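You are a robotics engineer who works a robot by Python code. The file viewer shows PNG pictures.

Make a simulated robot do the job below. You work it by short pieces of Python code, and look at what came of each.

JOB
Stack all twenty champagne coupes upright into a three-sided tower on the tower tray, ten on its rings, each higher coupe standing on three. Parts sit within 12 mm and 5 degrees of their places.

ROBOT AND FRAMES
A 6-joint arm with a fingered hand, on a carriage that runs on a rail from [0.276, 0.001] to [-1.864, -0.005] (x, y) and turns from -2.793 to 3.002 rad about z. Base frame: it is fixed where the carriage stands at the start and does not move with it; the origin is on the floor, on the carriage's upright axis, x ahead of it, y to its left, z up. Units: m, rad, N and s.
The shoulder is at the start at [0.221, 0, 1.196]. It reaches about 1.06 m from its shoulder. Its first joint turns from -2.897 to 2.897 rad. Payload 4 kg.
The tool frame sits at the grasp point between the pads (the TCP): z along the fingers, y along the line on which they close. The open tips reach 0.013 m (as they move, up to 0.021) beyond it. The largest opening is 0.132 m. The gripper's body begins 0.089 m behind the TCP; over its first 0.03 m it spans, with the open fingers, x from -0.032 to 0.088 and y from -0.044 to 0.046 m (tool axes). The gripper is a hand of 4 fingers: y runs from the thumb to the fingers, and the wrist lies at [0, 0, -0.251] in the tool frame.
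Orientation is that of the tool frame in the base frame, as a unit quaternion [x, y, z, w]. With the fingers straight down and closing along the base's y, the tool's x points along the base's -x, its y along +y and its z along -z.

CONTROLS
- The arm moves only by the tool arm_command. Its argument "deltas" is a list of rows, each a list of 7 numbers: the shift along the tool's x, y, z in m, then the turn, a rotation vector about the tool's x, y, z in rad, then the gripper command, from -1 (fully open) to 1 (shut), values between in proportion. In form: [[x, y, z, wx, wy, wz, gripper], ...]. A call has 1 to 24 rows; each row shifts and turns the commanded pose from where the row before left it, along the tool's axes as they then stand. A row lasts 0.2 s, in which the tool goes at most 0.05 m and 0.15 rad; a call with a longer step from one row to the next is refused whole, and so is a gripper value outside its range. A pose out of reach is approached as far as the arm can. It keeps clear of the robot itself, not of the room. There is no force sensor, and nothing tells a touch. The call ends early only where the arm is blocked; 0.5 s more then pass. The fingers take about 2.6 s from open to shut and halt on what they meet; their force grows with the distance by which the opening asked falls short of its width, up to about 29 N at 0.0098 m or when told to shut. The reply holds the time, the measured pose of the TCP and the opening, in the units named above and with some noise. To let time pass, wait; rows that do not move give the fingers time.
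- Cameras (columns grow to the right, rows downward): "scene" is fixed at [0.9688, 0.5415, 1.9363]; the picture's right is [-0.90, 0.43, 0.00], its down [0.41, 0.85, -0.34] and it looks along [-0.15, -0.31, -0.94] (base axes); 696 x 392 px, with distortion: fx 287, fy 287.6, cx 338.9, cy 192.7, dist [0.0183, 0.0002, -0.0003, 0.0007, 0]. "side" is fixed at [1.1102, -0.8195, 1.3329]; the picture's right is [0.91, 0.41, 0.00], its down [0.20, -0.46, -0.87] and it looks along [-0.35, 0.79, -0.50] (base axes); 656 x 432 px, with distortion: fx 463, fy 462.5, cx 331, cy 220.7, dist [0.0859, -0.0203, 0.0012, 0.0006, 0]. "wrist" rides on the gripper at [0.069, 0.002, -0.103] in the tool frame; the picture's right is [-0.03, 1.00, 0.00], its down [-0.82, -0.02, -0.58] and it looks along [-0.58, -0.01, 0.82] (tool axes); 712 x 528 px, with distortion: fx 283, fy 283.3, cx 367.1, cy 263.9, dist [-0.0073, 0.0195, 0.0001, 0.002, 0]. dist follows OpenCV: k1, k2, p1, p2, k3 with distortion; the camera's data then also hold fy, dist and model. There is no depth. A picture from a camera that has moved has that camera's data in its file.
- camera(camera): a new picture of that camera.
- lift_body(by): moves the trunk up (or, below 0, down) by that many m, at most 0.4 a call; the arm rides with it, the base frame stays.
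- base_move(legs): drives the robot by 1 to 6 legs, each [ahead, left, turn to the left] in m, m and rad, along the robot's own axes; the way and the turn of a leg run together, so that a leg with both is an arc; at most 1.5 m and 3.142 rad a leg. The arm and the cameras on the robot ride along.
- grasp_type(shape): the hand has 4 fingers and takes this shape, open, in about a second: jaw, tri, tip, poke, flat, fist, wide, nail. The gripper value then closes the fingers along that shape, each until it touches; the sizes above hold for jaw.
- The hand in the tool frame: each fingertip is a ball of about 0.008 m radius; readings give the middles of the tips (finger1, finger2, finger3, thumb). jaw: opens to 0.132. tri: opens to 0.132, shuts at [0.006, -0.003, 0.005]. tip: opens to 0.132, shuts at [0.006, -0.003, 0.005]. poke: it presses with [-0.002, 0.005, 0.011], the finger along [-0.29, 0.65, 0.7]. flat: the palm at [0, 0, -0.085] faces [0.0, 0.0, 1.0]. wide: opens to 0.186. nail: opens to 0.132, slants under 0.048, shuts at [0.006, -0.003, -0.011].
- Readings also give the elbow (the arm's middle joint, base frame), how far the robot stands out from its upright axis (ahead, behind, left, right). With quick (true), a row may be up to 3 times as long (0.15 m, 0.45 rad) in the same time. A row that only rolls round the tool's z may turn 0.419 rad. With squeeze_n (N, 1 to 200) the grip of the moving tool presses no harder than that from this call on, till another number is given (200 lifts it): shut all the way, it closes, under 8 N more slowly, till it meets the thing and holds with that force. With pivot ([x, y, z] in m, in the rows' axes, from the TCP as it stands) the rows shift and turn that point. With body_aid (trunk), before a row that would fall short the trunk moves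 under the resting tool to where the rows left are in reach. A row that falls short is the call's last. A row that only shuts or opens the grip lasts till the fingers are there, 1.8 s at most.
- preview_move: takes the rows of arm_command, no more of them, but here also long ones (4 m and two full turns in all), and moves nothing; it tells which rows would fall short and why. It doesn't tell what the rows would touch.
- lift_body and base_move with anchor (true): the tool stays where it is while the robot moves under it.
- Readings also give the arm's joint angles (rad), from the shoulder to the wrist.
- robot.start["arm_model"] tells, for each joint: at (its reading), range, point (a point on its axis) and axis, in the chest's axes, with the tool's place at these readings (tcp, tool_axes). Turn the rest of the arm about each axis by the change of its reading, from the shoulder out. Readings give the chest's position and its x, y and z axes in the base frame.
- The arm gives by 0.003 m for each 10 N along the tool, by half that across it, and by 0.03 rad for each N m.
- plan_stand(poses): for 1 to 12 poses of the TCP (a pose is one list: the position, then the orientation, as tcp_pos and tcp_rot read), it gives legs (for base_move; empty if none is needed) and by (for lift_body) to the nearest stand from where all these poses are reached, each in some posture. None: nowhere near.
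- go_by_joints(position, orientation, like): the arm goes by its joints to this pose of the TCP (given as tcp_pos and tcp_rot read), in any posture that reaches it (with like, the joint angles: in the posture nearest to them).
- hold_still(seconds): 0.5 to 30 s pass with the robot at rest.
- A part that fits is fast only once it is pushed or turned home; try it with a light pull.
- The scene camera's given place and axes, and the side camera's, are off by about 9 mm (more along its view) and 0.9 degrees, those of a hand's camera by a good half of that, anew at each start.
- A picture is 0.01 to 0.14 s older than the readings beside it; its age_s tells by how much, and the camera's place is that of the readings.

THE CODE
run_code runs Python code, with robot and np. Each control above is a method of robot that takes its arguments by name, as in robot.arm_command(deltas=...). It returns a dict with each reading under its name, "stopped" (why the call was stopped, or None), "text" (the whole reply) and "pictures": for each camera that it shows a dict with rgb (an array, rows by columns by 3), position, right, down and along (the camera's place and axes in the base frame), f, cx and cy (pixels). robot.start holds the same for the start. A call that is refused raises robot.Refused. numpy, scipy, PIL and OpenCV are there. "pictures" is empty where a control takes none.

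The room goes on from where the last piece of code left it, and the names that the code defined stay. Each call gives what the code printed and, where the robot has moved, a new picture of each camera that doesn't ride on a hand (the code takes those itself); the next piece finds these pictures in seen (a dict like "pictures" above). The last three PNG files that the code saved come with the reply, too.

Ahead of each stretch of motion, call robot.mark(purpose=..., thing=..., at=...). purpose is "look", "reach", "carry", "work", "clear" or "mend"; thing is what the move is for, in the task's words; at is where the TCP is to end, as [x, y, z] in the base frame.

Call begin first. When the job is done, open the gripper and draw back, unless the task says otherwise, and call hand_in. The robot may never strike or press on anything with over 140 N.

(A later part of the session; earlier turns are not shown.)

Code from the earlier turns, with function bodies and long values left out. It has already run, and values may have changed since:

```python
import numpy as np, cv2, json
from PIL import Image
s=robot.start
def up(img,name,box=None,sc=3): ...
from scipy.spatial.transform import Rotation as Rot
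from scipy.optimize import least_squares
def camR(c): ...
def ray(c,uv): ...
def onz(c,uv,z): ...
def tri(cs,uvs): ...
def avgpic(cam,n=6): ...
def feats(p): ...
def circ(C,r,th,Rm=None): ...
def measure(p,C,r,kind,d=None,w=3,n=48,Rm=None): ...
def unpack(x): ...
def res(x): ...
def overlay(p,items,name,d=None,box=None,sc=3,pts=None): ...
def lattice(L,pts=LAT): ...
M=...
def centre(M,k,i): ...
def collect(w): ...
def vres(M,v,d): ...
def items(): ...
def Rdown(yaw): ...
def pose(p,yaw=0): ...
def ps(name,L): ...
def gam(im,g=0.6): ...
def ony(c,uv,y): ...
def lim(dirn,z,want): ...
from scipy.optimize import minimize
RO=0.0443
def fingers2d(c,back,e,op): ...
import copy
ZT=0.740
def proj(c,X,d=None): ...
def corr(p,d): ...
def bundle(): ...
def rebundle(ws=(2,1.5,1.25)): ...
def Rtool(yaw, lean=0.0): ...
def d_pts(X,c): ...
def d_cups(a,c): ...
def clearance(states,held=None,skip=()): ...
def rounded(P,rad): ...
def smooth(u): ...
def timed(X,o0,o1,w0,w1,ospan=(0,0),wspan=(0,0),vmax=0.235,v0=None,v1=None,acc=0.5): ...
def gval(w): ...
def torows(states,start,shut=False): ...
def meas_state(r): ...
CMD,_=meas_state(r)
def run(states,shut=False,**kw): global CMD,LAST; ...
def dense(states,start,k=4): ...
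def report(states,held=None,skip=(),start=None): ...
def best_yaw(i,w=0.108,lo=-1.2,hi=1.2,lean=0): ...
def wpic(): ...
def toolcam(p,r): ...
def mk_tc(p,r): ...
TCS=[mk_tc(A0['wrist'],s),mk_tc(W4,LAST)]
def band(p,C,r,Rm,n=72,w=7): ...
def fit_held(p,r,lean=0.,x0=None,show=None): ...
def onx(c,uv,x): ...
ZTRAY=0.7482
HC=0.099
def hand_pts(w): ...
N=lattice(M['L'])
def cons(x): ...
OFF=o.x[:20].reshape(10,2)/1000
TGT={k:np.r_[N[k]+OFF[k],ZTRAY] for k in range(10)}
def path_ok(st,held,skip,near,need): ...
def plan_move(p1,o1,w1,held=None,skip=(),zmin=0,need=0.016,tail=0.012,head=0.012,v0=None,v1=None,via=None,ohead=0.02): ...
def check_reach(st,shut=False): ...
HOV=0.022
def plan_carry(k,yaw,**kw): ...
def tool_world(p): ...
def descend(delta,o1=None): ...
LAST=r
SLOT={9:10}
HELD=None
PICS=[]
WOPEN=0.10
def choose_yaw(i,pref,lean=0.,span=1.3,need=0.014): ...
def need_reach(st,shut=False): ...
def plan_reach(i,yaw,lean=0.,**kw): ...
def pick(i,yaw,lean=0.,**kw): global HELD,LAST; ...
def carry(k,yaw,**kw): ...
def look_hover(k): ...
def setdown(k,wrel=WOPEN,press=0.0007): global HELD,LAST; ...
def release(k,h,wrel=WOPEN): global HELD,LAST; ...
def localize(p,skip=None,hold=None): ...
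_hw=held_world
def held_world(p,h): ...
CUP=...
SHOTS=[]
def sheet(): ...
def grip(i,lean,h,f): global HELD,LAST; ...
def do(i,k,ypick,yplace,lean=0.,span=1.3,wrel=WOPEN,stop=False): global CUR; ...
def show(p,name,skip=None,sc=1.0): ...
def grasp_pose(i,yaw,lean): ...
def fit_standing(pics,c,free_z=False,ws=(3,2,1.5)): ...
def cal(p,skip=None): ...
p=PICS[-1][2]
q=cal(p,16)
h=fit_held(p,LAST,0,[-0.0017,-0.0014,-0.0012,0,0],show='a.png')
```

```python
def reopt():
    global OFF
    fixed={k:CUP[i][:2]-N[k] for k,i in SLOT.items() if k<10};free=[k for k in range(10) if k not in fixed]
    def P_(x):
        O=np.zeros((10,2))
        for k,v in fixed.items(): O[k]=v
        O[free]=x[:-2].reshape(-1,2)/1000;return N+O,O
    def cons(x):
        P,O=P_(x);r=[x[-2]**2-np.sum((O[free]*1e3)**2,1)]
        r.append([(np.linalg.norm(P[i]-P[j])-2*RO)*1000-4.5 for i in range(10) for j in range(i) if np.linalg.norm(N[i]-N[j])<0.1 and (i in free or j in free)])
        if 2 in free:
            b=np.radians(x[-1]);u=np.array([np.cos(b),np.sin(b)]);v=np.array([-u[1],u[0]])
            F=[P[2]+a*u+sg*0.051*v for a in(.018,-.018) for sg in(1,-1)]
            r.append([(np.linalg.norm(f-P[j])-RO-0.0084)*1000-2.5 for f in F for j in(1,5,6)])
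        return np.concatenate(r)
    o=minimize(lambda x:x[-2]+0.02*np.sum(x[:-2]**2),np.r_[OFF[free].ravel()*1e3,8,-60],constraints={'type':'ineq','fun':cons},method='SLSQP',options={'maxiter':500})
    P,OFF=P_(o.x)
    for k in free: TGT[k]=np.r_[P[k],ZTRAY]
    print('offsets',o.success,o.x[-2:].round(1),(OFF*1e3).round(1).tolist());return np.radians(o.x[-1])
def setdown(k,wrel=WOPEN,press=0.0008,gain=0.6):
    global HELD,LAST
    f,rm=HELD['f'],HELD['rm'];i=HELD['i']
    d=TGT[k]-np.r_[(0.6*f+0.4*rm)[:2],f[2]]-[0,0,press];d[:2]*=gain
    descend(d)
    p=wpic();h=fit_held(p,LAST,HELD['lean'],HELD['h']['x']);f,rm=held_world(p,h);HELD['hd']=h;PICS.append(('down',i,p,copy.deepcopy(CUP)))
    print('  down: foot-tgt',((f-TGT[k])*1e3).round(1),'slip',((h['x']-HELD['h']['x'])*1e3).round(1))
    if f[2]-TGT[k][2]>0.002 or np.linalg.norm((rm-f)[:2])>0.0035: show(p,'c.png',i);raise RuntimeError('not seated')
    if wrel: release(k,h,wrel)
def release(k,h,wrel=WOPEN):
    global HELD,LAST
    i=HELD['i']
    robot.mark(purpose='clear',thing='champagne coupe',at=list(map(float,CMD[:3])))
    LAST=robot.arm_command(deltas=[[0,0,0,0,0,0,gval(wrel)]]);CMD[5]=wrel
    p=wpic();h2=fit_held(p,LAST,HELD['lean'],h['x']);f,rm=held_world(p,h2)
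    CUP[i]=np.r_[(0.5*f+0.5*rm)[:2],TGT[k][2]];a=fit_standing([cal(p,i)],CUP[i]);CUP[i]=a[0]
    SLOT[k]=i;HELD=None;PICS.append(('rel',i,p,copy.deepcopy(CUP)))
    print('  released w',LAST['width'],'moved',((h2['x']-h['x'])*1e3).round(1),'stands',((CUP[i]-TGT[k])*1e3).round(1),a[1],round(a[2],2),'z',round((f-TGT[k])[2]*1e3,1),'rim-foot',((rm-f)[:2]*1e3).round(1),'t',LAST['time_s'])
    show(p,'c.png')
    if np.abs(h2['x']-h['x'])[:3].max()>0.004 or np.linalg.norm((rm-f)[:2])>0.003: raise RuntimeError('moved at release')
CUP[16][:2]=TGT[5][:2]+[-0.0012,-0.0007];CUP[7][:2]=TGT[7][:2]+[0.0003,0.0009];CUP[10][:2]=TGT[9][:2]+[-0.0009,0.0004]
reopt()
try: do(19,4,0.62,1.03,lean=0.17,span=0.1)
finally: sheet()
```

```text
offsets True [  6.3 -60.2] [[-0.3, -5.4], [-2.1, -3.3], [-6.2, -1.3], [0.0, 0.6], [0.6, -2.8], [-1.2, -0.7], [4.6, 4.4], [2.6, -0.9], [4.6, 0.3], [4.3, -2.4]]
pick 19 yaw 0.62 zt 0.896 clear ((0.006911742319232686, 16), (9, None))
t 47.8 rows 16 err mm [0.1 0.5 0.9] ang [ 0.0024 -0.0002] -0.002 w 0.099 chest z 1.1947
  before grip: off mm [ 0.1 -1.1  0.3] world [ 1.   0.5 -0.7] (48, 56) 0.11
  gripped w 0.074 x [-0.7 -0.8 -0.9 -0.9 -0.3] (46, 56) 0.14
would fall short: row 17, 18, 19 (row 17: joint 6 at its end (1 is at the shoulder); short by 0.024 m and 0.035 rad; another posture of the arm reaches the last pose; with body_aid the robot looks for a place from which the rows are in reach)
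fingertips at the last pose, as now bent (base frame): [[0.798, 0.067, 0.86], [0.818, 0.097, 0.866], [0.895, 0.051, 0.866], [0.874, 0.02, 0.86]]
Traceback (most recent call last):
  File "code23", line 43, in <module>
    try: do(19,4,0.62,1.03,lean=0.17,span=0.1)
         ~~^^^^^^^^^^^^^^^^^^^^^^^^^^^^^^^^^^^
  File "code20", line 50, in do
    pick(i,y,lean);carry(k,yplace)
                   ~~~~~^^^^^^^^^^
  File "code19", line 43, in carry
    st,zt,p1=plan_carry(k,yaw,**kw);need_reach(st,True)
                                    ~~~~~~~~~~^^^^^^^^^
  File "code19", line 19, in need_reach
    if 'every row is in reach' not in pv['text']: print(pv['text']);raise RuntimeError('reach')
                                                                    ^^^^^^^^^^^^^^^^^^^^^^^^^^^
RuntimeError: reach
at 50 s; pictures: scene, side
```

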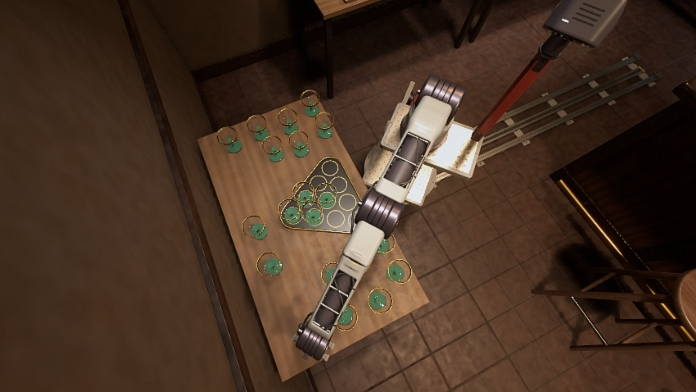

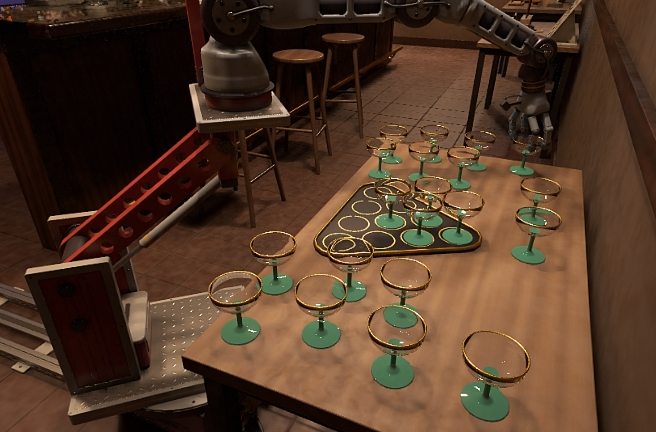

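```python
AM=s['arm_model'];JI=[0,1,3,4,5,6]
def fk(q,r=None):
    r=r or LAST;T=np.eye(4)
    for j,qq in zip(JI,q):
        R=Rot.from_rotvec(np.array(AM['axis'][j])*(qq-AM['at'][j])).as_matrix();pt=np.array(AM['point'][j]);A=np.eye(4);A[:3,:3]=R;A[:3,3]=pt-R@pt;T=T@A
    Rc=np.array(r['chest axes']).T;pc=np.array(r['chest position'])
    return pc+Rc@(T[:3,:3]@AM['tcp']+T[:3,3]),Rc@T[:3,:3]@np.array(AM['tool_axes']).T
def ik(st,q0,r=None):
    Rg=Rtool(st[3],st[4])
    def f(q):
        p,R=fk(q,r);return np.r_[p-st[:3],0.3*Rot.from_matrix(R@Rg.T).as_rotvec(),0.002*(q-q0)]
    o=least_squares(f,q0);return o.x,np.linalg.norm(o.fun[:6])
def jpath(st,q0=None,r=None):
    q=np.array(LAST['joint angles'])[JI] if q0 is None else q0;out=[]
    for a in st: q,e=ik(a,q,r);out.append(np.r_[q,e*1e3])
    return np.array(out)
print(fk(np.array(LAST['joint angles'])[JI])[0],LAST['tcp_pos'],LAST['joint angles'])
st,zt,p1=plan_carry(6,-1.03);print(zt,report(st,(19,HELD['h']['foot'])),check_reach(st,True)['text'][:150])
st2=np.r_[st,[st[-1]-[0,0,HOV,0,0,0]]];print(jpath(st2).round(2))
for k,y in((4,1.03),(1,0),(2,-1.05),(0,0.96),(3,-1.03)):
    S=[np.r_[TGT[k]+[0,0,z],y,0,0.07] for z in(0.25,0.18,0.12,0.097)]
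    az=np.arctan2(TGT[k][1]-.145,TGT[k][0]-.439)
    print(k,jpath(S,np.array([0.717-az,0.5,2.2,0,0.3,az-y-1.571])).round(2).tolist())
```

```text
[1.1095 0.6243 0.8365] [1.1089, 0.6248, 0.838] [0.096, 1.438, 0.0, 0.581, -0.005, 0.955, -1.569]
0.9597151852035493 ((0.01703950650478661, 16), (0.008094590452262448, 8)) every row is in reach
fingertips at the last pose, as now bent (base frame): [[0.879, 0.286, 0.86], [0.896, 0.255, 0.866], [0.819, 0.209, 0.866], [0.8
[[ 0.1   1.41  0.61 -0.    0.95 -1.57  0.  ]
 [ 0.1   1.36  0.66 -0.    0.95 -1.55  0.  ]
 [ 0.1   1.24  0.81 -0.02  0.92 -1.45  0.01]
 [ 0.11  1.1   1.03 -0.05  0.85 -1.33  0.01]
 [ 0.12  0.99  1.23 -0.08  0.77 -1.18  0.01]
 [ 0.13  0.91  1.39 -0.12  0.7  -1.03  0.01]
 [ 0.14  0.84  1.52 -0.15  0.64 -0.88  0.01]
 [ 0.16  0.79  1.63 -0.19  0.6  -0.72  0.01]
 [ 0.18  0.74  1.74 -0.23  0.56 -0.57  0.01]
 [ 0.19  0.7   1.83 -0.27  0.52 -0.42  0.01]
 [ 0.22  0.66  1.93 -0.31  0.49 -0.27  0.01]
 [ 0.25  0.62  2.02 -0.36  0.45 -0.12  0.01]
 [ 0.29  0.59  2.12 -0.42  0.41  0.04  0.01]
 [ 0.33  0.59  2.21 -0.52  0.34  0.22  0.02]
 [ 0.37  0.65  2.26 -0.71  0.26  0.48  0.03]
 [ 0.37  0.72  2.25 -0.88  0.22  0.67  0.04]
 [ 0.37  0.74  2.25 -0.95  0.21  0.75  0.01]
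 [ 0.37  0.8   2.24 -1.14  0.18  0.93  0.05]]
4 [[0.93, 0.42, 2.25, -0.0, 0.47, -2.81, 0.0], [0.93, 0.58, 2.26, -0.0, 0.3, -2.81, 0.0], [0.93, 0.73, 2.24, -0.0, 0.17, -2.81, 0.0], [0.93, 0.79, 2.23, -0.0, 0.12, -2.81, 0.0]]
1 [[0.85, 0.29, 2.5, -0.0, 0.35, -1.7, 0.01], [0.85, 0.5, 2.51, -0.0, 0.13, -1.7, 0.01], [0.85, 0.69, 2.49, -0.0, -0.04, -1.7, 0.01], [0.85, 0.76, 2.47, -0.0, -0.09, -1.7, 0.0]]
2 [[0.56, 0.29, 2.51, -0.0, 0.35, -0.36, 0.01], [0.56, 0.5, 2.52, -0.0, 0.12, -0.36, 0.01], [0.56, 0.69, 2.5, -0.0, -0.04, -0.36, 0.01], [0.56, 0.76, 2.48, -0.0, -0.1, -0.36, 0.0]]
0 [[1.11, 0.33, 2.43, -0.0, 0.38, -2.92, 0.0], [1.11, 0.52, 2.44, -0.0, 0.18, -2.92, 0.01], [1.11, 0.7, 2.42, -0.0, 0.03, -2.92, 0.0], [1.11, 0.76, 2.4, -0.0, -0.02, -2.92, 0.0]]
3 [[0.3, 0.33, 2.42, -0.0, 0.39, -0.12, 0.0], [0.3, 0.52, 2.43, -0.0, 0.19, -0.12, 0.01], [0.3, 0.7, 2.41, -0.0, 0.04, -0.12, 0.0], [0.3, 0.76, 2.39, -0.0, -0.02, -0.12, 0.0]]
at 50 s; pictures: scene, side
```

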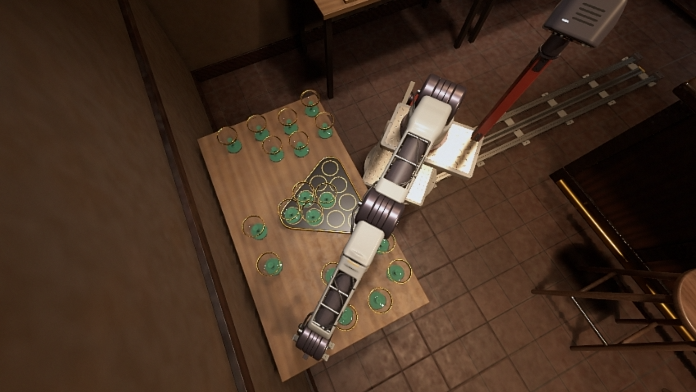

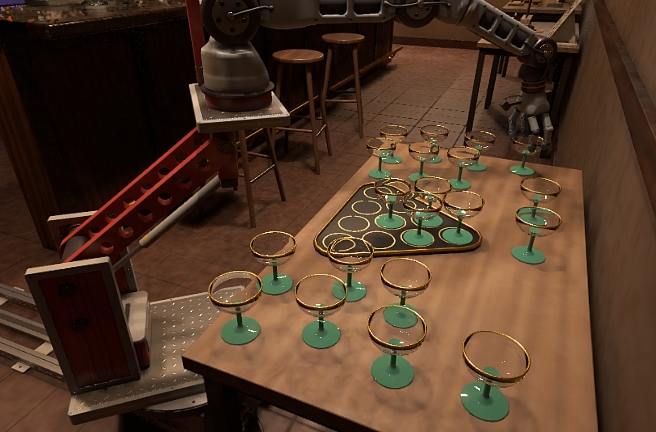

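```python
try:
    carry(6,-1.03);setdown(6)
finally: sheet()
reopt()
def rehearse(i,k,yp,yk,lean,**kw):
    """plan pick and carry on paper and print the joint extremes"""
    global CMD,HELD
    sv=(CMD.copy(),HELD)
    try:
        st,zt,p1=plan_reach(i,yp,lean,**kw);J=jpath(st);r1=report(st);CMD=st[-1].copy();CMD[5]=0.073
        HELD=dict(i=i,lean=lean,h={'foot':Rtool(yp,lean).T@(CUP[i]-p1)})
        s2,zt2,p2=plan_carry(k,yk);r2=report(s2,(i,HELD['h']['foot']));s2=np.r_[s2,[s2[-1]-[0,0,HOV,0,0,0]]];J2=jpath(s2,J[-1,:6])
        for nm,A,rr in(('reach',J,r1),('carry',J2,r2)): print(nm,len(A),'min',A.min(0).round(2),'max',A.max(0).round(2),'step',np.abs(np.diff(A[:,:6],axis=0)).max().round(2),'end',A[-1,:6].round(2),np.round([rr[0][0],rr[1][0]],4))
    finally: CMD,HELD=sv
rehearse(4,4,-0.6,-2.11,0.14)
```

```text
carry to 6 zt 0.960 clear ((0.01703950650478661, 16), (0.008094590452262448, 8))
t 53.3 rows 17 err mm [ 1.4 -0.3 -0.6] ang [0.0037 0.0014] -0.0023 w 0.0721 chest z 1.1947
  hover: slip [-0.3 -0.5 -0.4  1.4 -4.1] foot-tgt [ 0.5 -0.8 22. ] rim-foot [-0.2  0.6] (58, 56) 0.15
t 54.4 rows 4 err mm [ 1.6 -0.9  0.5] ang [0.0064 0.0013] -0.0025 w 0.0721 chest z 1.1947
  down: foot-tgt [0.3 0.1 0.6] slip [-0.   0.  -0.  -0.2 -0.1]
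  released w 0.1004 moved [0.1 0.1 1.  0.5 5.2] stands [0.1 0.4 0. ] 94 0.15 z 0.0 rim-foot [0.1 0. ] t 56.1
offsets True [  5.9 -59.7] [[0.1, -5.7], [-1.9, -3.6], [-5.7, -1.6], [-0.1, 0.3], [1.0, -2.8], [-1.2, -0.7], [4.7, 4.8], [2.6, -0.9], [4.6, 0.3], [4.3, -2.4]]
reach 18 min [ 0.37  0.69  0.67 -1.07  0.19 -1.52  0.  ] max [ 1.27  1.4   2.25 -0.01  0.95  0.86  0.04] step 0.24 end [ 1.27  1.4   0.67 -0.01  0.94 -1.52] [0.007 9.   ]
carry 17 min [ 0.85  0.56  0.68 -0.57  0.24 -1.52  0.  ] max [ 1.27  1.38  2.22 -0.01  0.98  0.97  0.01] step 0.24 end [ 0.85  0.8   2.19 -0.57  0.24  0.97] [0.012  0.0081]
at 56 s; pictures: scene, side, sheet.png
```

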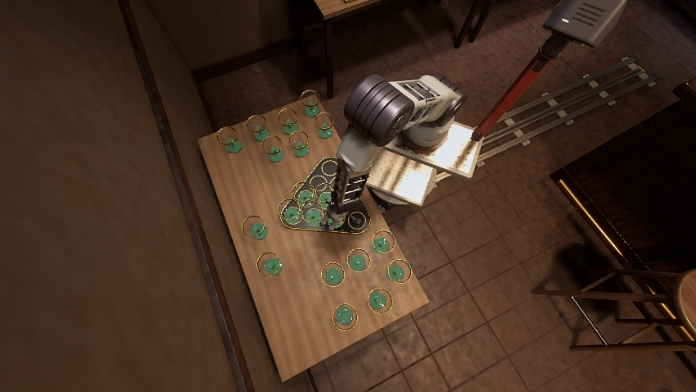

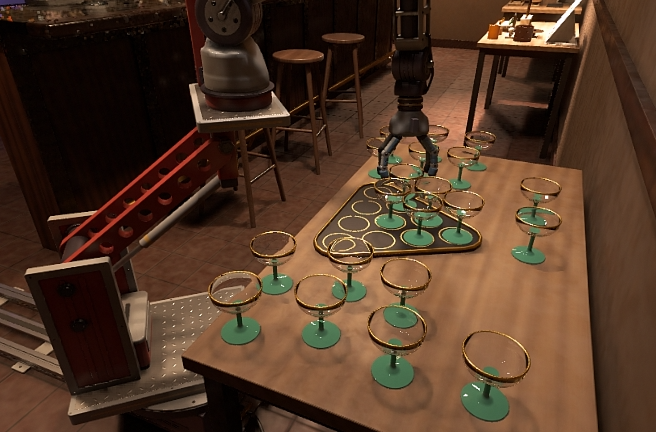

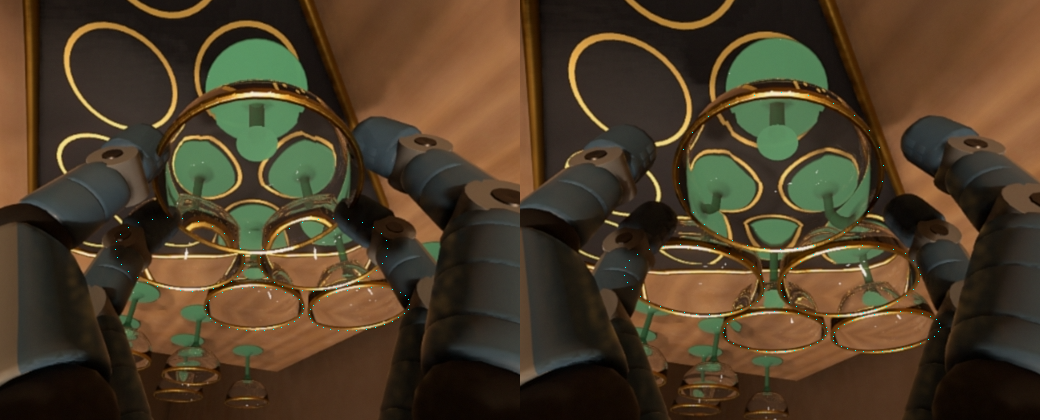

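```python
try: do(4,4,-0.6,-2.09,lean=0.14,span=0.1)
finally: sheet()
reopt()
```

```text
pick 4 yaw -0.60 zt 0.895 clear ((0.007000824928265726, 19), (9, None))
t 60.1 rows 18 err mm [1.8 0.7 1.3] ang [-0.0006 -0.0008] -0.003 w 0.1005 chest z 1.1947
  before grip: off mm [ 0.8 -0.3  1.1] world [-0.9  1.8  0.7] (30, 53) 0.12
  gripped w 0.073 x [-0.1 -2.3 -1.2 13.3 -5.1] (33, 51) 0.1
carry to 4 zt 0.968 clear ((0.013285307668336632, 16), (0.008094590452236997, 16))
t 65.7 rows 16 err mm [1.9 1.8 1.5] ang [-0.0014 -0.0037] -0.0003 w 0.0733 chest z 1.1947
  hover: slip [-0.3 -0.5 -0.4  8.3 -5.6] foot-tgt [ 1.   1.  23.6] rim-foot [-1.3  1.8] (72, 51) 0.18
t 67.0 rows 4 err mm [1.1 0.9 2.1] ang [ 0.0003 -0.0037] -0.0004 w 0.0725 chest z 1.1948
  down: foot-tgt [0.3 0.5 0.8] slip [-0.2  0.  -0.3 -3.9  4.6]
  released w 0.0996 moved [ -0.2   0.7  -0.5 -12.1   5.5] stands [-0.7  1.1  0. ] 83 0.36 z 0.9 rim-foot [-0.5 -0.1] t 68.6
offsets True [  6.  -59.8] [[0.1, -5.5], [-3.1, -3.4], [-5.8, -1.4], [0.0, 0.5], [0.3, -1.7], [-1.2, -0.7], [4.7, 4.8], [2.6, -0.9], [4.6, 0.3], [4.3, -2.4]]
at 69 s; pictures: scene, side, sheet.png
```

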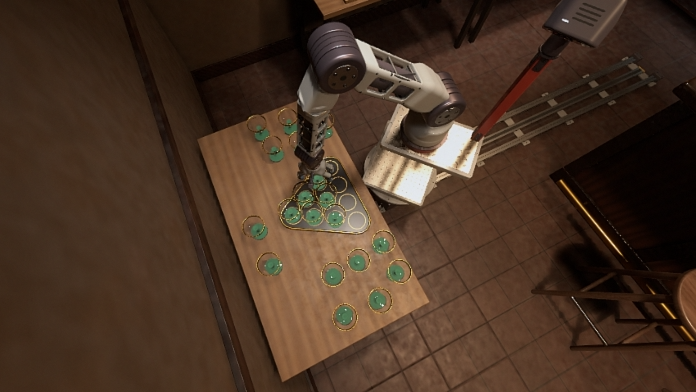

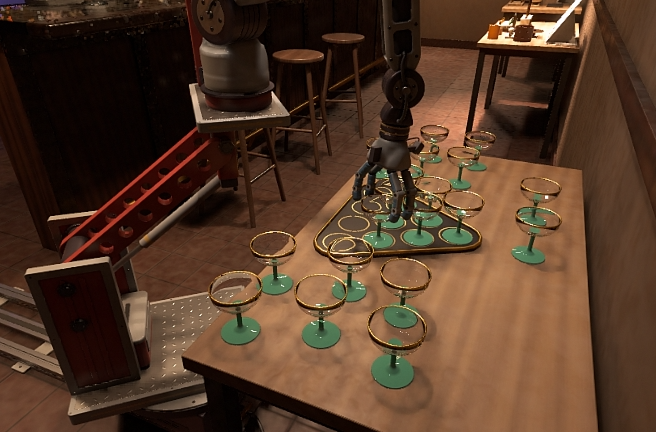

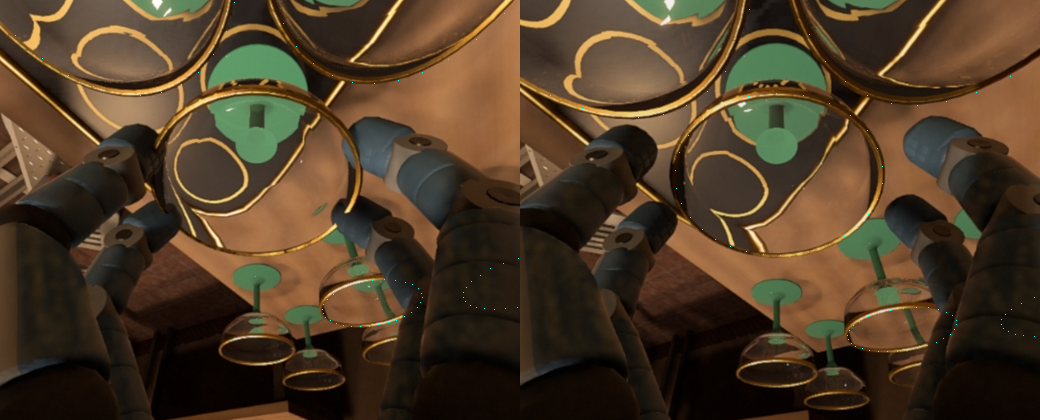

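```python
try:
    CUR=13;y,cl=choose_yaw(13,-0.25)
    pick(13,y)
    R=Rtool(0,0);p1=TGT[1]+[0.085,0,0]-R@HELD['h']['foot'];p1[2]=0.968
    for rb in (0.10,0.07,0.04):
        X=rounded([CMD[:3],[*CMD[:2],0.968],p1],[(0.115,rb)])
        st=timed(X,CMD[3:5],(0,0),CMD[5],CMD[5],ospan=(0.02,0.0),v0=(0.006,0.06))
        rep=report(st,(13,HELD['h']['foot']));print(rb,rep)
        if rep[1][0]>0.016: break
    else: raise RuntimeError('no path')
    need_reach(st,True)
    robot.mark(purpose='carry',thing='champagne coupe',at=list(map(float,TGT[1]-R@HELD['h']['foot'])))
    run(st,shut=True)
    hd=LAST['robot x, y, heading'][2];before=meas_state(LAST)[0];print(before,LAST['robot x, y, heading'])
    LAST=robot.base_move(legs=[[-0.085*np.cos(hd),0.085*np.sin(hd),0]]);print(LAST['text'])
    p=wpic();h=fit_held(p,LAST,0,HELD['h']['x']);print(h);q,d,n=localize(p,13);print(d,n,tool_world(q)[0],meas_state(LAST));show(p,'',13)
finally: sheet()
```

```text
pick 13 yaw -0.25 zt 0.893 clear ((0.004994308866495616, 4), (9, None))
t 72.6 rows 18 err mm [ 1.7 -0.2  0.4] ang [-0.0027 -0.002 ] -0.0003 w 0.0996 chest z 1.1947
  before grip: off mm [0.5 0.1 0.2] world [ 0.   0.3 -0.2] (40, 23) 0.15
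  gripped w 0.0727 x [ 0.5 -2.6 -1.1  3.1  1.9] (42, 25) 0.12
0.1 ((0.054310794942982375, 9), (0.0229212251342841, 10))
t 77.5 rows 13 err mm [1.2 0.9 2.1] ang [0.    0.004] 0.002 w 0.0726 chest z 1.1947
[0.8494 0.1064 0.9701 0.     0.004  0.0726] [0.2723, -0.0014, 0.714]
time_s: 79.0
tcp_pos: [0.7639, 0.1052, 0.9696]
tcp_rot: [0.001, 1.0, 0.0, 0.001]
width: 0.0726
shape: jaw
fingertips: [[0.0179, 0.0426, 0.005], [-0.0185, 0.0413, 0.0048], [-0.0176, -0.046, 0.0051], [0.019, -0.0462, 0.0048]]
joint angles: [0.817, 0.482, 0.0, 2.269, 0.003, 0.389, -1.674]
elbow: [0.5857, 0.1226, 1.5521]
trunk travel left (down, up): [-0.511, 0.118]
robot x, y, heading: [0.1859, -0.0013, 0.713]
stands out: [0.571, 1.81, 1.592, 0.373]
chest position: [0.3544, 0.1473, 1.1954]
chest axes: [[0.7542, 0.6567, 0.0], [-0.6567, 0.7542, 0.0], [0.0001, 0.0, 1.0]]
{'x': array([ 0.0004, -0.0026, -0.0016,  0.0024,  0.0092]), 'rim': array([ 0.0004, -0.0026, -0.0016]), 'foot': array([ 0.0014, -0.0023,  0.0968]), 'up': array([-0.0092, -0.0024, -1.    ]), 'n': (50, 27), 'res': 0.17221773401591495}
[ 0.0004  0.0003  0.0004 -0.0018  0.0027  0.0008] 272 [0.764  0.1057 0.9692] (array([ 0.7639,  0.1052,  0.9696, -0.002 ,  0.002 ,  0.0726]), np.float64(1.999996000008001e-06))
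at 79 s; pictures: scene, side, sheet.png
```

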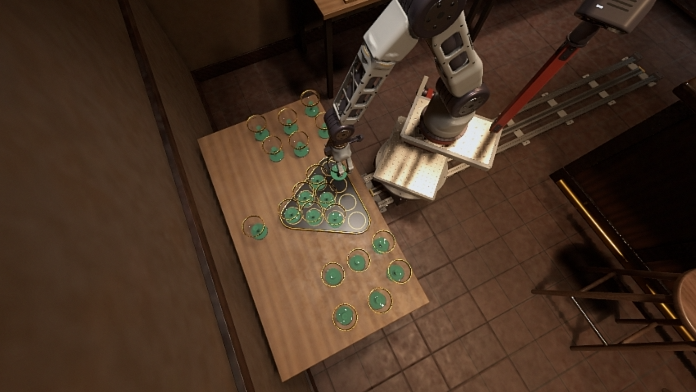

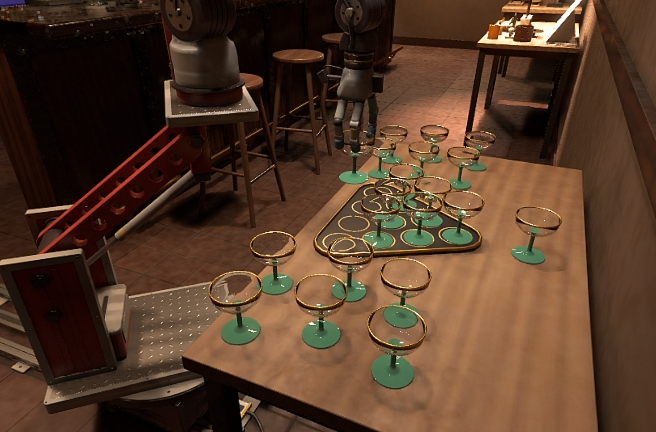

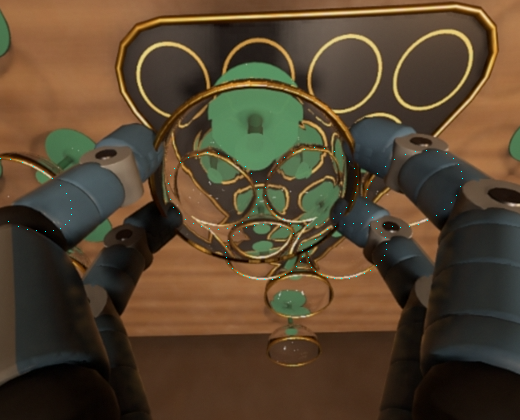

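```python
pv=robot.preview_move(deltas=[[0,0,0,0,0,0,1]]);tp=np.array(pv['fingertips at the last pose, as now bent (base frame)'])
est=(tp-np.array(LAST['fingertips'])@Rtool(0,0).T).mean(0);print(est,CMD)
CMD[:3]=est;HELD['h']=h
SH=np.array([0.3544,0.1473])
try:
    p1=TGT[1]+[0,0,HOV]-Rtool(0,0)@h['foot']
    X=rounded([CMD[:3],[*p1[:2],CMD[2]-0.04],p1],[(0.02,0.02)])
    st=timed(X,CMD[3:5],(0,0),CMD[5],CMD[5],vmax=0.18);print(report(st,(13,h['foot'])));need_reach(st,True)
    run(st,shut=True);look_hover(1);setdown(1)
finally: sheet()
print(reopt())
```

```text
[0.765  0.1048 0.9689] [0.8482 0.1055 0.968  0.     0.     0.0727]
((0.013721252161041052, 16), (0.008094590452219852, 4))
t 80.3 rows 5 err mm [ 1.3 -1.2 -1.4] ang [-0.002  0.002] 0.0 w 0.0726 chest z 1.1955
  hover: slip [-0.  -0.  -0.   2.6  1.4] foot-tgt [ 0.   0.3 20.8] rim-foot [ 0.6 -0.7] (48, 27) 0.24
t 81.6 rows 4 err mm [-1.3  0.5 -0.4] ang [ 0. -0.] 0.0 w 0.0726 chest z 1.1955
  down: foot-tgt [-0.7  1.2  0.4] slip [-0.1  0.1 -0.3 -2.3 -6.6]
  released w 0.0994 moved [ 0.1  0.4 -0.1 -7.3 -4.4] stands [-0.7  1.1  0. ] 64 0.27 z 0.2 rim-foot [-0.4  0.3] t 83.1
offsets True [  6.4 -60.5] [[-0.5, -4.4], [-3.8, -2.4], [-6.4, -0.3], [0.1, 1.6], [0.3, -1.7], [-1.2, -0.7], [4.7, 4.8], [2.6, -0.9], [4.6, 0.3], [4.3, -2.4]]
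-1.056162026909018
at 83 s; pictures: scene, side, sheet.png
```

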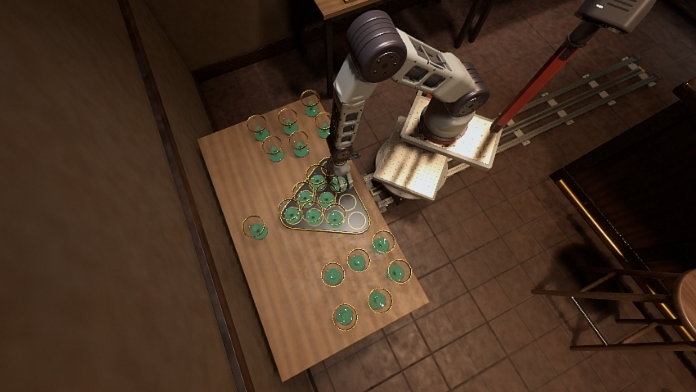

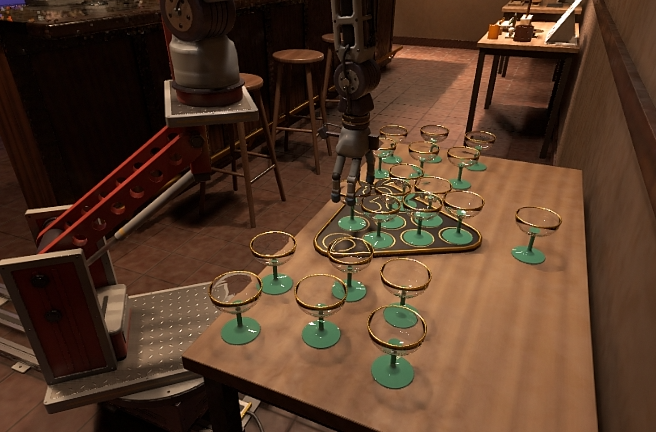

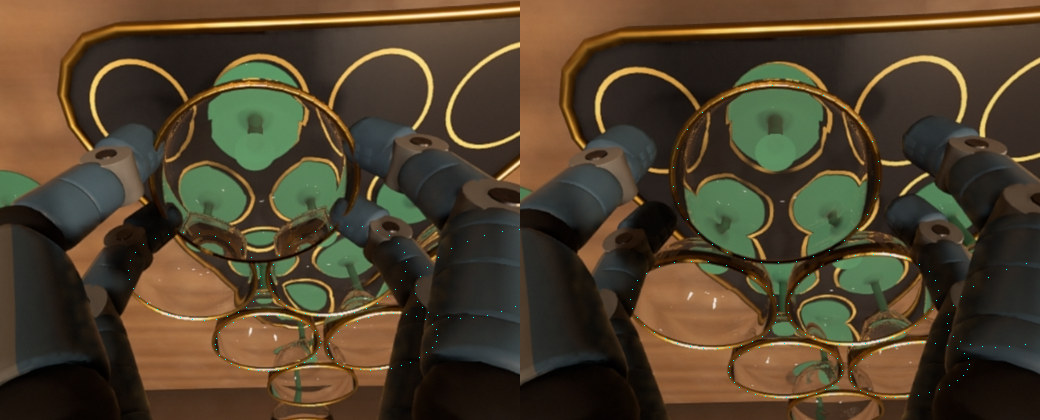

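```python
def choose_yaw(i,pref,lean=0.,span=1.3,need=0.014):
    az=np.arctan2(CUP[i][1]-SH[1],CUP[i][0]-SH[0]);best=None
    for y in pref+np.arange(-span,span+.01,0.05):
        if y>az+1.3: continue
        cl=clearance([np.r_[grasp_pose(i,y,lean),y,lean,WOPEN]],skip=[i])[0][0][0]
        sc=abs(y-pref)+150*max(0,need-cl)
        if best is None or sc<best[0]: best=(sc,y,cl)
    return best[1],best[2]
def survey(ids=None,extra=()):
    F=[corr(robot.camera(camera='side')['pictures']['side'],M['D'][1]),corr(robot.camera(camera='scene')['pictures']['scene'],M['D'][0])]
    out={}
    for k,i in SLOT.items():
        b=fit_standing(F+list(extra),CUP[i],True,(2,1.5,1.25));out[k]=b[0]
        print(k,i,'vs model',((b[0]-CUP[i])*1e3).round(1),b[1],round(b[2],2))
    return out
_=survey()
TGT[2][:2]=N[2]+[-0.0068,-0.0005]
y,cl=choose_yaw(18,-0.6);print(y,cl)
rehearse(18,2,y,-1.055,0.)
```

```text
9 10 vs model [ 0.   0.2 -0.1] 209 0.22
7 7 vs model [-0.4  0.7 -0.1] 227 0.23
8 8 vs model [-0.5 -0.   0.6] 168 0.19
5 16 vs model [-0.3 -0.3  0.3] 144 0.19
6 19 vs model [-1.1  0.7  0.8] 114 0.29
4 4 vs model [ 0.3 -2.5  0.7] 174 0.2
1 13 vs model [ 1.2 -1.7  1.5] 121 0.18
-0.5999999999999989 0.03766198110034309
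reach 16 min [ 0.08  0.69  0.71 -0.    0.13 -1.67  0.  ] max [ 0.82  1.37  2.25  0.    1.07 -0.34  0.01] step 0.23 end [ 0.08  1.37  0.71 -0.    1.06 -0.34] [0.0061 9.    ]
carry 18 min [ 0.08  0.48  0.72 -0.    0.11 -0.4   0.  ] max [ 0.59  1.36  2.28 -0.    1.11 -0.27  0.01] step 0.21 end [ 0.59  0.79  2.25 -0.    0.11 -0.39] [0.0144 0.0079]
at 83 s; pictures: none, as the robot has not moved
```

```python
try:
    CUR=18;pick(18,y);carry(2,-1.055)
finally: sheet()
p=PICS[-1][2];q=cal(p,18)
for k in (1,5,6,8,4):
    a=fit_standing([q],CUP[SLOT[k]]);print(k,((a[0]-CUP[SLOT[k]])*1e3).round(1),a[1:])
print(LAST['fingertips'],HELD['h'])
def finger_room(dp,tips,tp,tR):
    T=tp+dp+np.array(tips)@tR.T
    return {k:((np.linalg.norm(T[:,:2]-CUP[SLOT[k]][:2],axis=1)-RO-0.0084)*1e3).round(1) for k in (1,5,6)}
tp,tR=tool_world(localize(p,18)[0]);print(finger_room(np.r_[(TGT[2]-HELD['f'])[:2],0],LAST['fingertips'],tp,tR))
```

```text
pick 18 yaw -0.60 zt 0.895 clear ((0.006056441113797476, 13), (9, None))
t 86.9 rows 16 err mm [-0.5  1.1  1.5] ang [0.0008 0.0032] 0.0031 w 0.0995 chest z 1.1955
  before grip: off mm [-2.2 -0.6  0.1] world [0.  0.2 0.4] (64, 31) 0.09
  gripped w 0.0724 x [-2.1 -1.4 -1.3 -1.3 -0.2] (68, 30) 0.11
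carry to 2 zt 0.983 clear ((0.012924142608252111, 19), (0.007943243345129013, 13))
t 92.8 rows 17 err mm [ 1.3  1.7 -1.9] ang [-0.0056  0.0017] 0.001 w 0.0719 chest z 1.1954
  hover: slip [-0.3  0.3 -0.1  1.2 -5.3] foot-tgt [ 1.6  0.7 20.6] rim-foot [-0.4  0.5] (59, 29) 0.21
1 [ 0.1 -0.4  0. ] (60, 0.3546023169913696)
5 [-0.2 -0.4  0. ] (68, 0.19700261879450826)
6 [-0.  -0.1  0. ] (81, 0.19267877946711576)
8 [0. 0. 0.] (0, 9)
4 [-0.4 -1.8  0. ] (43, 0.17280496381093102)
[[0.0171, 0.0419, 0.005], [-0.0177, 0.0448, 0.0051], [-0.018, -0.0454, 0.0048], [0.0192, -0.0439, 0.0058]] {'x': array([-0.0025, -0.0011, -0.0015, -0.0001, -0.0054]), 'rim': array([-0.0025, -0.0011, -0.0015]), 'foot': array([-0.003 , -0.0011,  0.097 ]), 'up': array([ 0.0054,  0.0001, -1.    ]), 'n': (59, 29), 'res': 0.21051215455930994}
{1: array([81.1, 58.9, 15. , 52.2]), 5: array([48.9, 14. , 63.7, 87.2]), 6: array([11.1,  6.9, 96. , 95.4])}
at 93 s; pictures: scene, side, sheet.png
```

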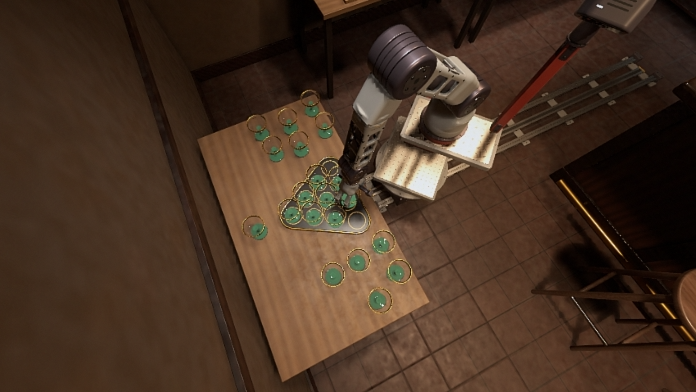

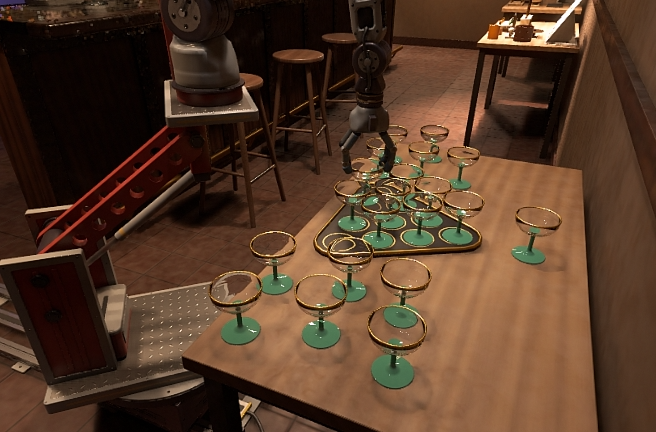

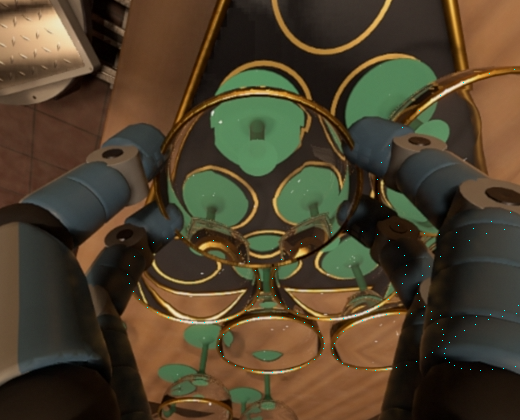

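```python
CUP[4][:2]+=[-0.0001,-0.002];CUP[13][:2]+=[0.0003,-0.0006]
try:
    setdown(2,wrel=None,gain=0.9)
    h=HELD['hd'];p=PICS[-1][2];tp,tR=tool_world(localize(p,18)[0]);print(finger_room(np.zeros(3),LAST['fingertips'],tp,tR),h['rim'])
    show(p,'',18)
finally: sheet()
```

```text
t 93.8 rows 4 err mm [ 1.7 -0.7  0.8] ang [-0.0056  0.0027] -0.0007 w 0.0719 chest z 1.1954
  down: foot-tgt [-1.6 -1.   1. ] slip [-0.  -0.  -0.1 -2.1  0.4]
{1: array([80.5, 58. , 15.6, 52.7]), 5: array([48.9, 14. , 64.9, 88.1]), 6: array([12.5,  8.4, 97.5, 96.9])} [-0.0025 -0.0011 -0.0015]
at 94 s; pictures: scene, side, sheet.png
```

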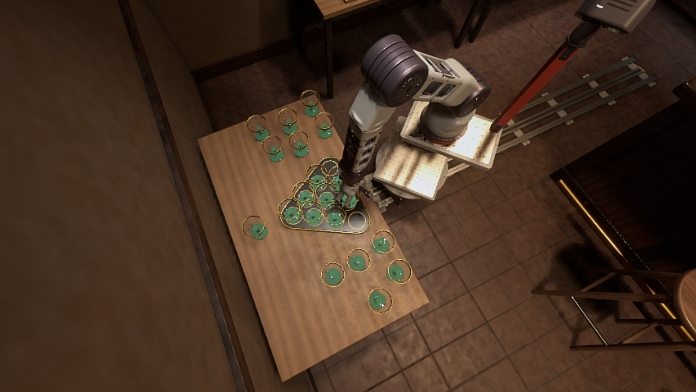

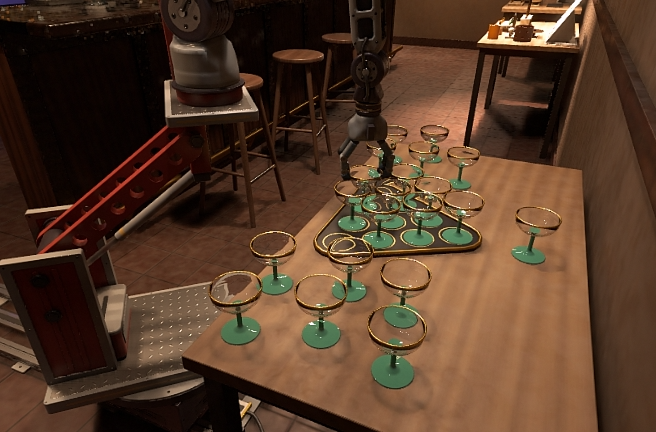

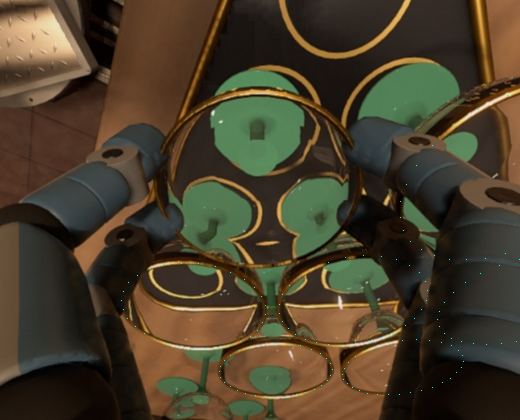

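```python
try:
    run(np.array([CMD+[0.0012,0.0002,-0.0009,0,0,0]]),shut=True)
    p=wpic();h=fit_held(p,LAST,0,HELD['hd']['x']);f,rm=held_world(p,h);print((f-TGT[2])*1e3,(rm-f)*1e3,(h['x']-HELD['hd']['x'])*1e3)
    release(2,h,0.086)
    p=PICS[-1][2];tp,tR=tool_world(localize(p,18)[0]);T=tp+np.array(LAST['fingertips'])@tR.T
    print(LAST['fingertips'],finger_room(np.zeros(3),LAST['fingertips'],tp,tR),'own',((np.linalg.norm(T[:,:2]-CUP[18][:2],axis=1)-RO-0.008)*1e3).round(1),'offset',(CUP[18][:2]-N[2])*1e3,'tcp-cup',(tp-CUP[18])*1e3,(tp-CMD[:3])*1e3)
finally: sheet()
```

```text
t 94.5 rows 1 err mm [ 0.6 -0.7 -0.2] ang [-0.0056  0.0027] -0.0007 w 0.0718 chest z 1.1954
[-0.5393 -1.5949  0.3327] [-0.053   0.5721 98.4831] [-0.008  -0.016  -0.0269  0.316   0.1279]
  released w 0.0861 moved [-0.3 -0.1  0.6  0.1  5.6] stands [-0.5 -1.3  0. ] 80 0.27 z 0.1 rim-foot [0.2 0.1] t 95.8
[[0.0177, 0.0502, 0.0055], [-0.0186, 0.0511, 0.0048], [-0.0174, -0.0514, 0.0046], [0.0196, -0.0507, 0.0055]] {1: array([86. , 62.4, 15.6, 52.4]), 5: array([48. , 11.7, 69.1, 91.9]), 6: array([  3.9,   2.3, 102.9, 102.9])} own [ 3.1  2.4 -0.1  2. ] offset [-7.2945 -1.8163] tcp-cup [-0.2902  3.0787 97.6107] [-0.9489 -0.2218  0.7507]
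at 96 s; pictures: scene, side, sheet.png
```

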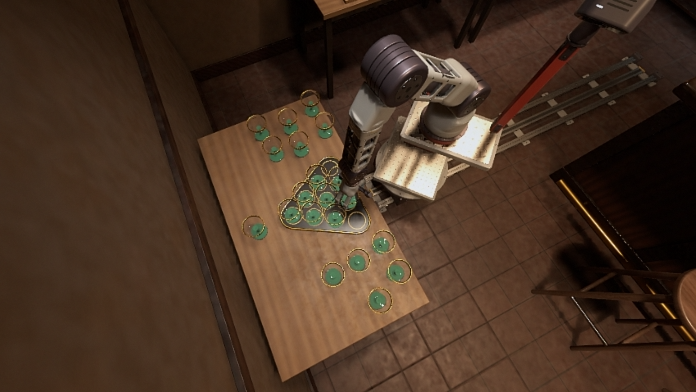

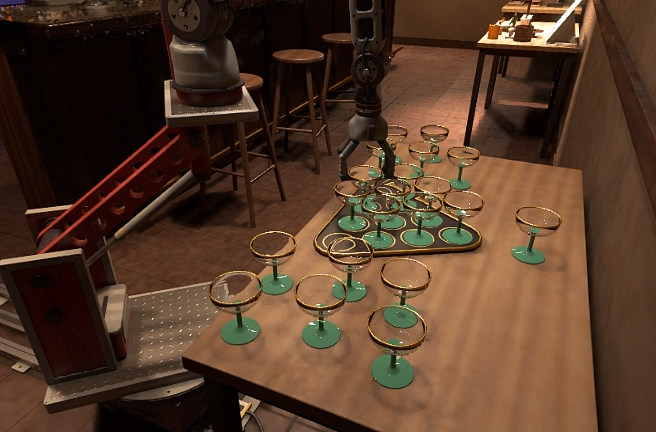

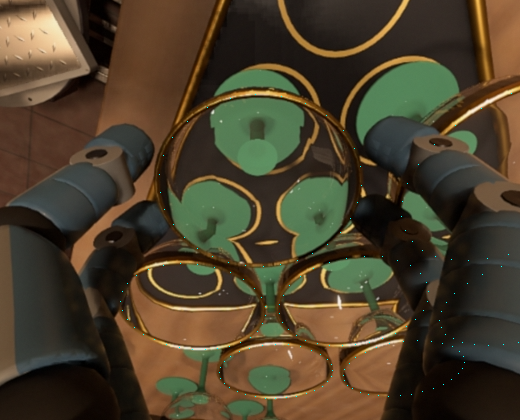

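```python
_pr=plan_reach
def plan_reach(i,yaw,lean=0.,pre=None,**kw):
    global CMD
    if pre is None: return _pr(i,yaw,lean,**kw)
    sv=CMD.copy()
    try:
        CMD=CMD+pre;first=CMD.copy();st,zt,p1=_pr(i,yaw,lean,**kw)
    finally: CMD=sv
    return np.r_[[first],st],zt,p1
reopt()
y,cl=choose_yaw(3,0.1);print(y,cl)
pre=np.array([-0.0003,-0.0026,0.001,0,0,0])
st,zt,p1=plan_reach(3,y,pre=pre);print(st[:6],report(st))
rehearse(3,0,y,1.0,0.,pre=pre)
```

```text
offsets True [  5.2 -60. ] [[-1.5, -5.0], [-3.5, -3.0], [-7.3, -1.8], [-0.2, 0.1], [0.2, -3.7], [-1.2, -0.7], [4.7, 4.8], [2.6, -0.9], [4.6, 0.3], [4.3, -2.4]]
0.10000000000000112 0.022719013198596233
[[ 0.7584  0.1965  0.8461 -1.055   0.      0.086 ]
 [ 0.7584  0.1965  0.8556 -1.055   0.      0.086 ]
 [ 0.7622  0.1885  0.8773 -1.0441  0.      0.0862]
 [ 0.7795  0.1518  0.8897 -0.9839  0.      0.0873]
 [ 0.799   0.1103  0.8944 -0.8993  0.      0.0885]
 [ 0.8186  0.0686  0.8959 -0.7987  0.      0.0897]] ((-0.001586726514598926, 18), (9, None))
reach 17 min [ 0.59  0.69  0.74 -0.    0.11 -2.27  0.  ] max [ 1.32  1.36  2.26 -0.    1.06 -0.39  0.01] step 0.23 end [ 1.32  1.36  0.74 -0.    1.04 -2.27] [-0.0016  9.    ]
carry 15 min [ 1.04  0.62  0.75 -0.    0.16 -2.89  0.  ] max [ 1.32  1.35  2.2  -0.    1.07 -2.27  0.01] step 0.22 end [ 1.04  0.8   2.18 -0.    0.16 -2.89] [0.0129 0.0081]
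at 96 s; pictures: none, as the robot has not moved
```

```python
_pr2=plan_reach
def plan_reach(i,yaw,lean=0.,pre=None,**kw):
    st,zt,p1=_pr2(i,yaw,lean,pre=pre,**kw)
    if pre is not None: st[:5,5]=CMD[5];st[5:,5]=WOPEN
    return st,zt,p1
try:
    CUR=3;pick(3,y,pre=pre);_=survey();carry(0,1.0);setdown(0)
finally: sheet()
```

```text
pick 3 yaw 0.10 zt 0.896 clear ((-0.001586726514598926, 18), (9, None))
t 99.7 rows 17 err mm [-2.5  0.8  1.8] ang [-0.004   0.0021] 0.0019 w 0.0988 chest z 1.1955
  before grip: off mm [-3.6 -0.7  0.9] world [ 0.3  0.2 -0. ] (39, 33) 0.09
  gripped w 0.074 x [-3.9 -1.8 -0.7 -2.9  4.3] (44, 34) 0.1
9 10 vs model [-0.1  0.2  0. ] 223 0.22
7 7 vs model [-0.9  0.6  0.1] 125 0.2
8 8 vs model [-0.3  0.   0.6] 131 0.14
5 16 vs model [0.2 0.4 3.6] 48 0.16
6 19 vs model [ 2.4  5.4 20.9] 81 0.14
4 4 vs model [ 0.6 -0.1  0.7] 88 0.23
1 13 vs model [-0.6  2.2 -0.7] 205 0.16
2 18 vs model [ 0.7 -0.3  0.8] 133 0.17
carry to 0 zt 0.960 clear ((0.015547607758126265, 13), (0.008094590452216504, 13))
t 104.8 rows 14 err mm [-1.5 -0.5  1.3] ang [-0.0029  0.0045] -0.0002 w 0.0716 chest z 1.1955
  hover: slip [-0.7  0.  -0.4 -6.9 13.3] foot-tgt [-2.4  0.3 22.1] rim-foot [-0.2  1.4] (78, 38) 0.16
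t 105.9 rows 4 err mm [ 0.2 -0.4  0.5] ang [-0.0029  0.0072] 0.0006 w 0.0716 chest z 1.1954
  down: foot-tgt [ 0.  -0.5 -0.2] slip [ 0.  -0.  -0.2  0.6 -2.2]
  released w 0.099 moved [ 0.1 -0.4  0.3  2.9 -7.1] stands [-0.3  0.1  0. ] 106 0.37 z -0.5 rim-foot [-0.5  0.3] t 107.5
at 108 s; pictures: scene, side, sheet.png
```

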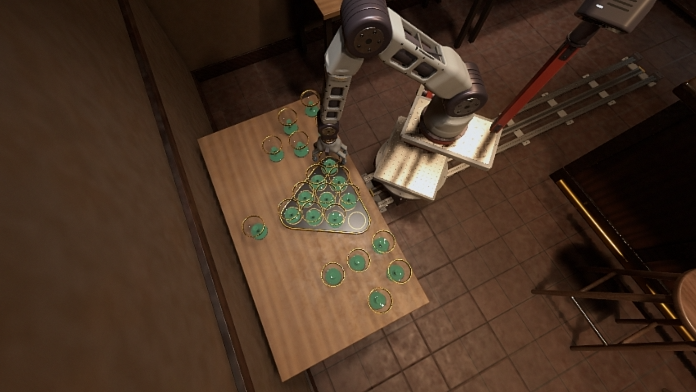

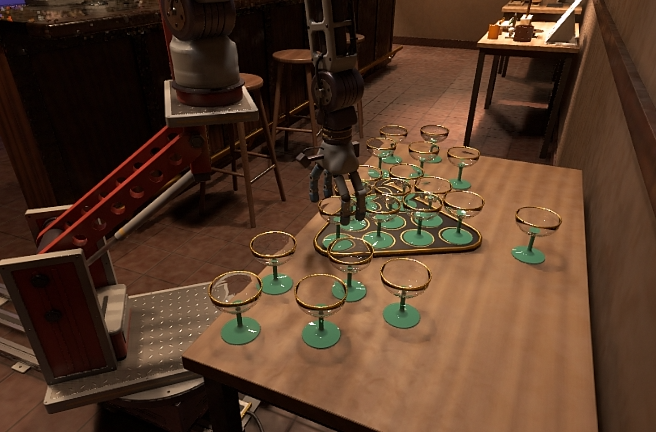

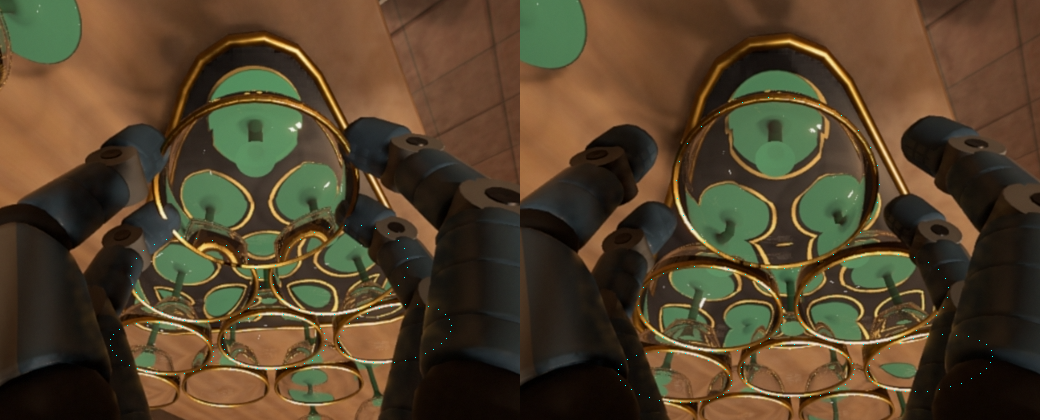

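```python
CMD[0]-=0.001
reopt()
try: do(14,3,-0.5,-1.03)
finally: sheet()
for k in range(10): print(k,((CUP[SLOT[k]][:2]-N[k])*1e3).round(1))
```

```text
offsets True [  0.2 -60. ] [[-1.8, -5.0], [-3.5, -3.0], [-7.3, -1.8], [-0.2, 0.1], [0.2, -3.7], [-1.2, -0.7], [4.7, 4.8], [2.6, -0.9], [4.6, 0.3], [4.3, -2.4]]
pick 14 yaw -0.50 zt 0.895 clear ((0.005757782132632262, 3), (9, None))
t 111.1 rows 16 err mm [3.  0.  2.1] ang [0.0028 0.0005] -0.0019 w 0.0992 chest z 1.1954
  before grip: off mm [ 0.1 -1.8  1.3] world [-0.1  0.3 -0.4] (37, 24) 0.14
  gripped w 0.0725 x [ 0.2 -1.7 -0.5  1.2  0.8] (43, 24) 0.17
carry to 3 zt 0.984 clear ((0.01280404419430431, 18), (0.008094590452287912, 19))
t 116.2 rows 13 err mm [ 1.  -0.8  1.5] ang [0.0006 0.0025] 0.0037 w 0.0728 chest z 1.1954
  hover: slip [-0.1 -0.  -0.1  2.8 -4.8] foot-tgt [-0.3  0.2 23.3] rim-foot [-0.9  0.3] (60, 24) 0.17
t 117.3 rows 4 err mm [ 0.1 -0.4  1.3] ang [0.0006 0.0025] 0.0037 w 0.0727 chest z 1.1955
  down: foot-tgt [0.2 0.6 0.7] slip [ 0.   0.  -0.5 -2.   8.7]
  released w 0.0989 moved [-0.2  0.3 -0.8 -8.8  4.3] stands [0.2 0.4 0. ] 75 0.35 z 0.3 rim-foot [ 0.7 -0.3] t 118.9
0 [-1.8 -5. ]
1 [-3.5 -3. ]
2 [-7.3 -1.8]
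3 [0.  0.5]
4 [ 0.2 -3.7]
5 [-1.2 -0.7]
6 [4.7 4.8]
7 [ 2.6 -0.9]
8 [4.6 0.3]
9 [ 4.3 -2.4]
at 119 s; pictures: scene, side, sheet.png
```

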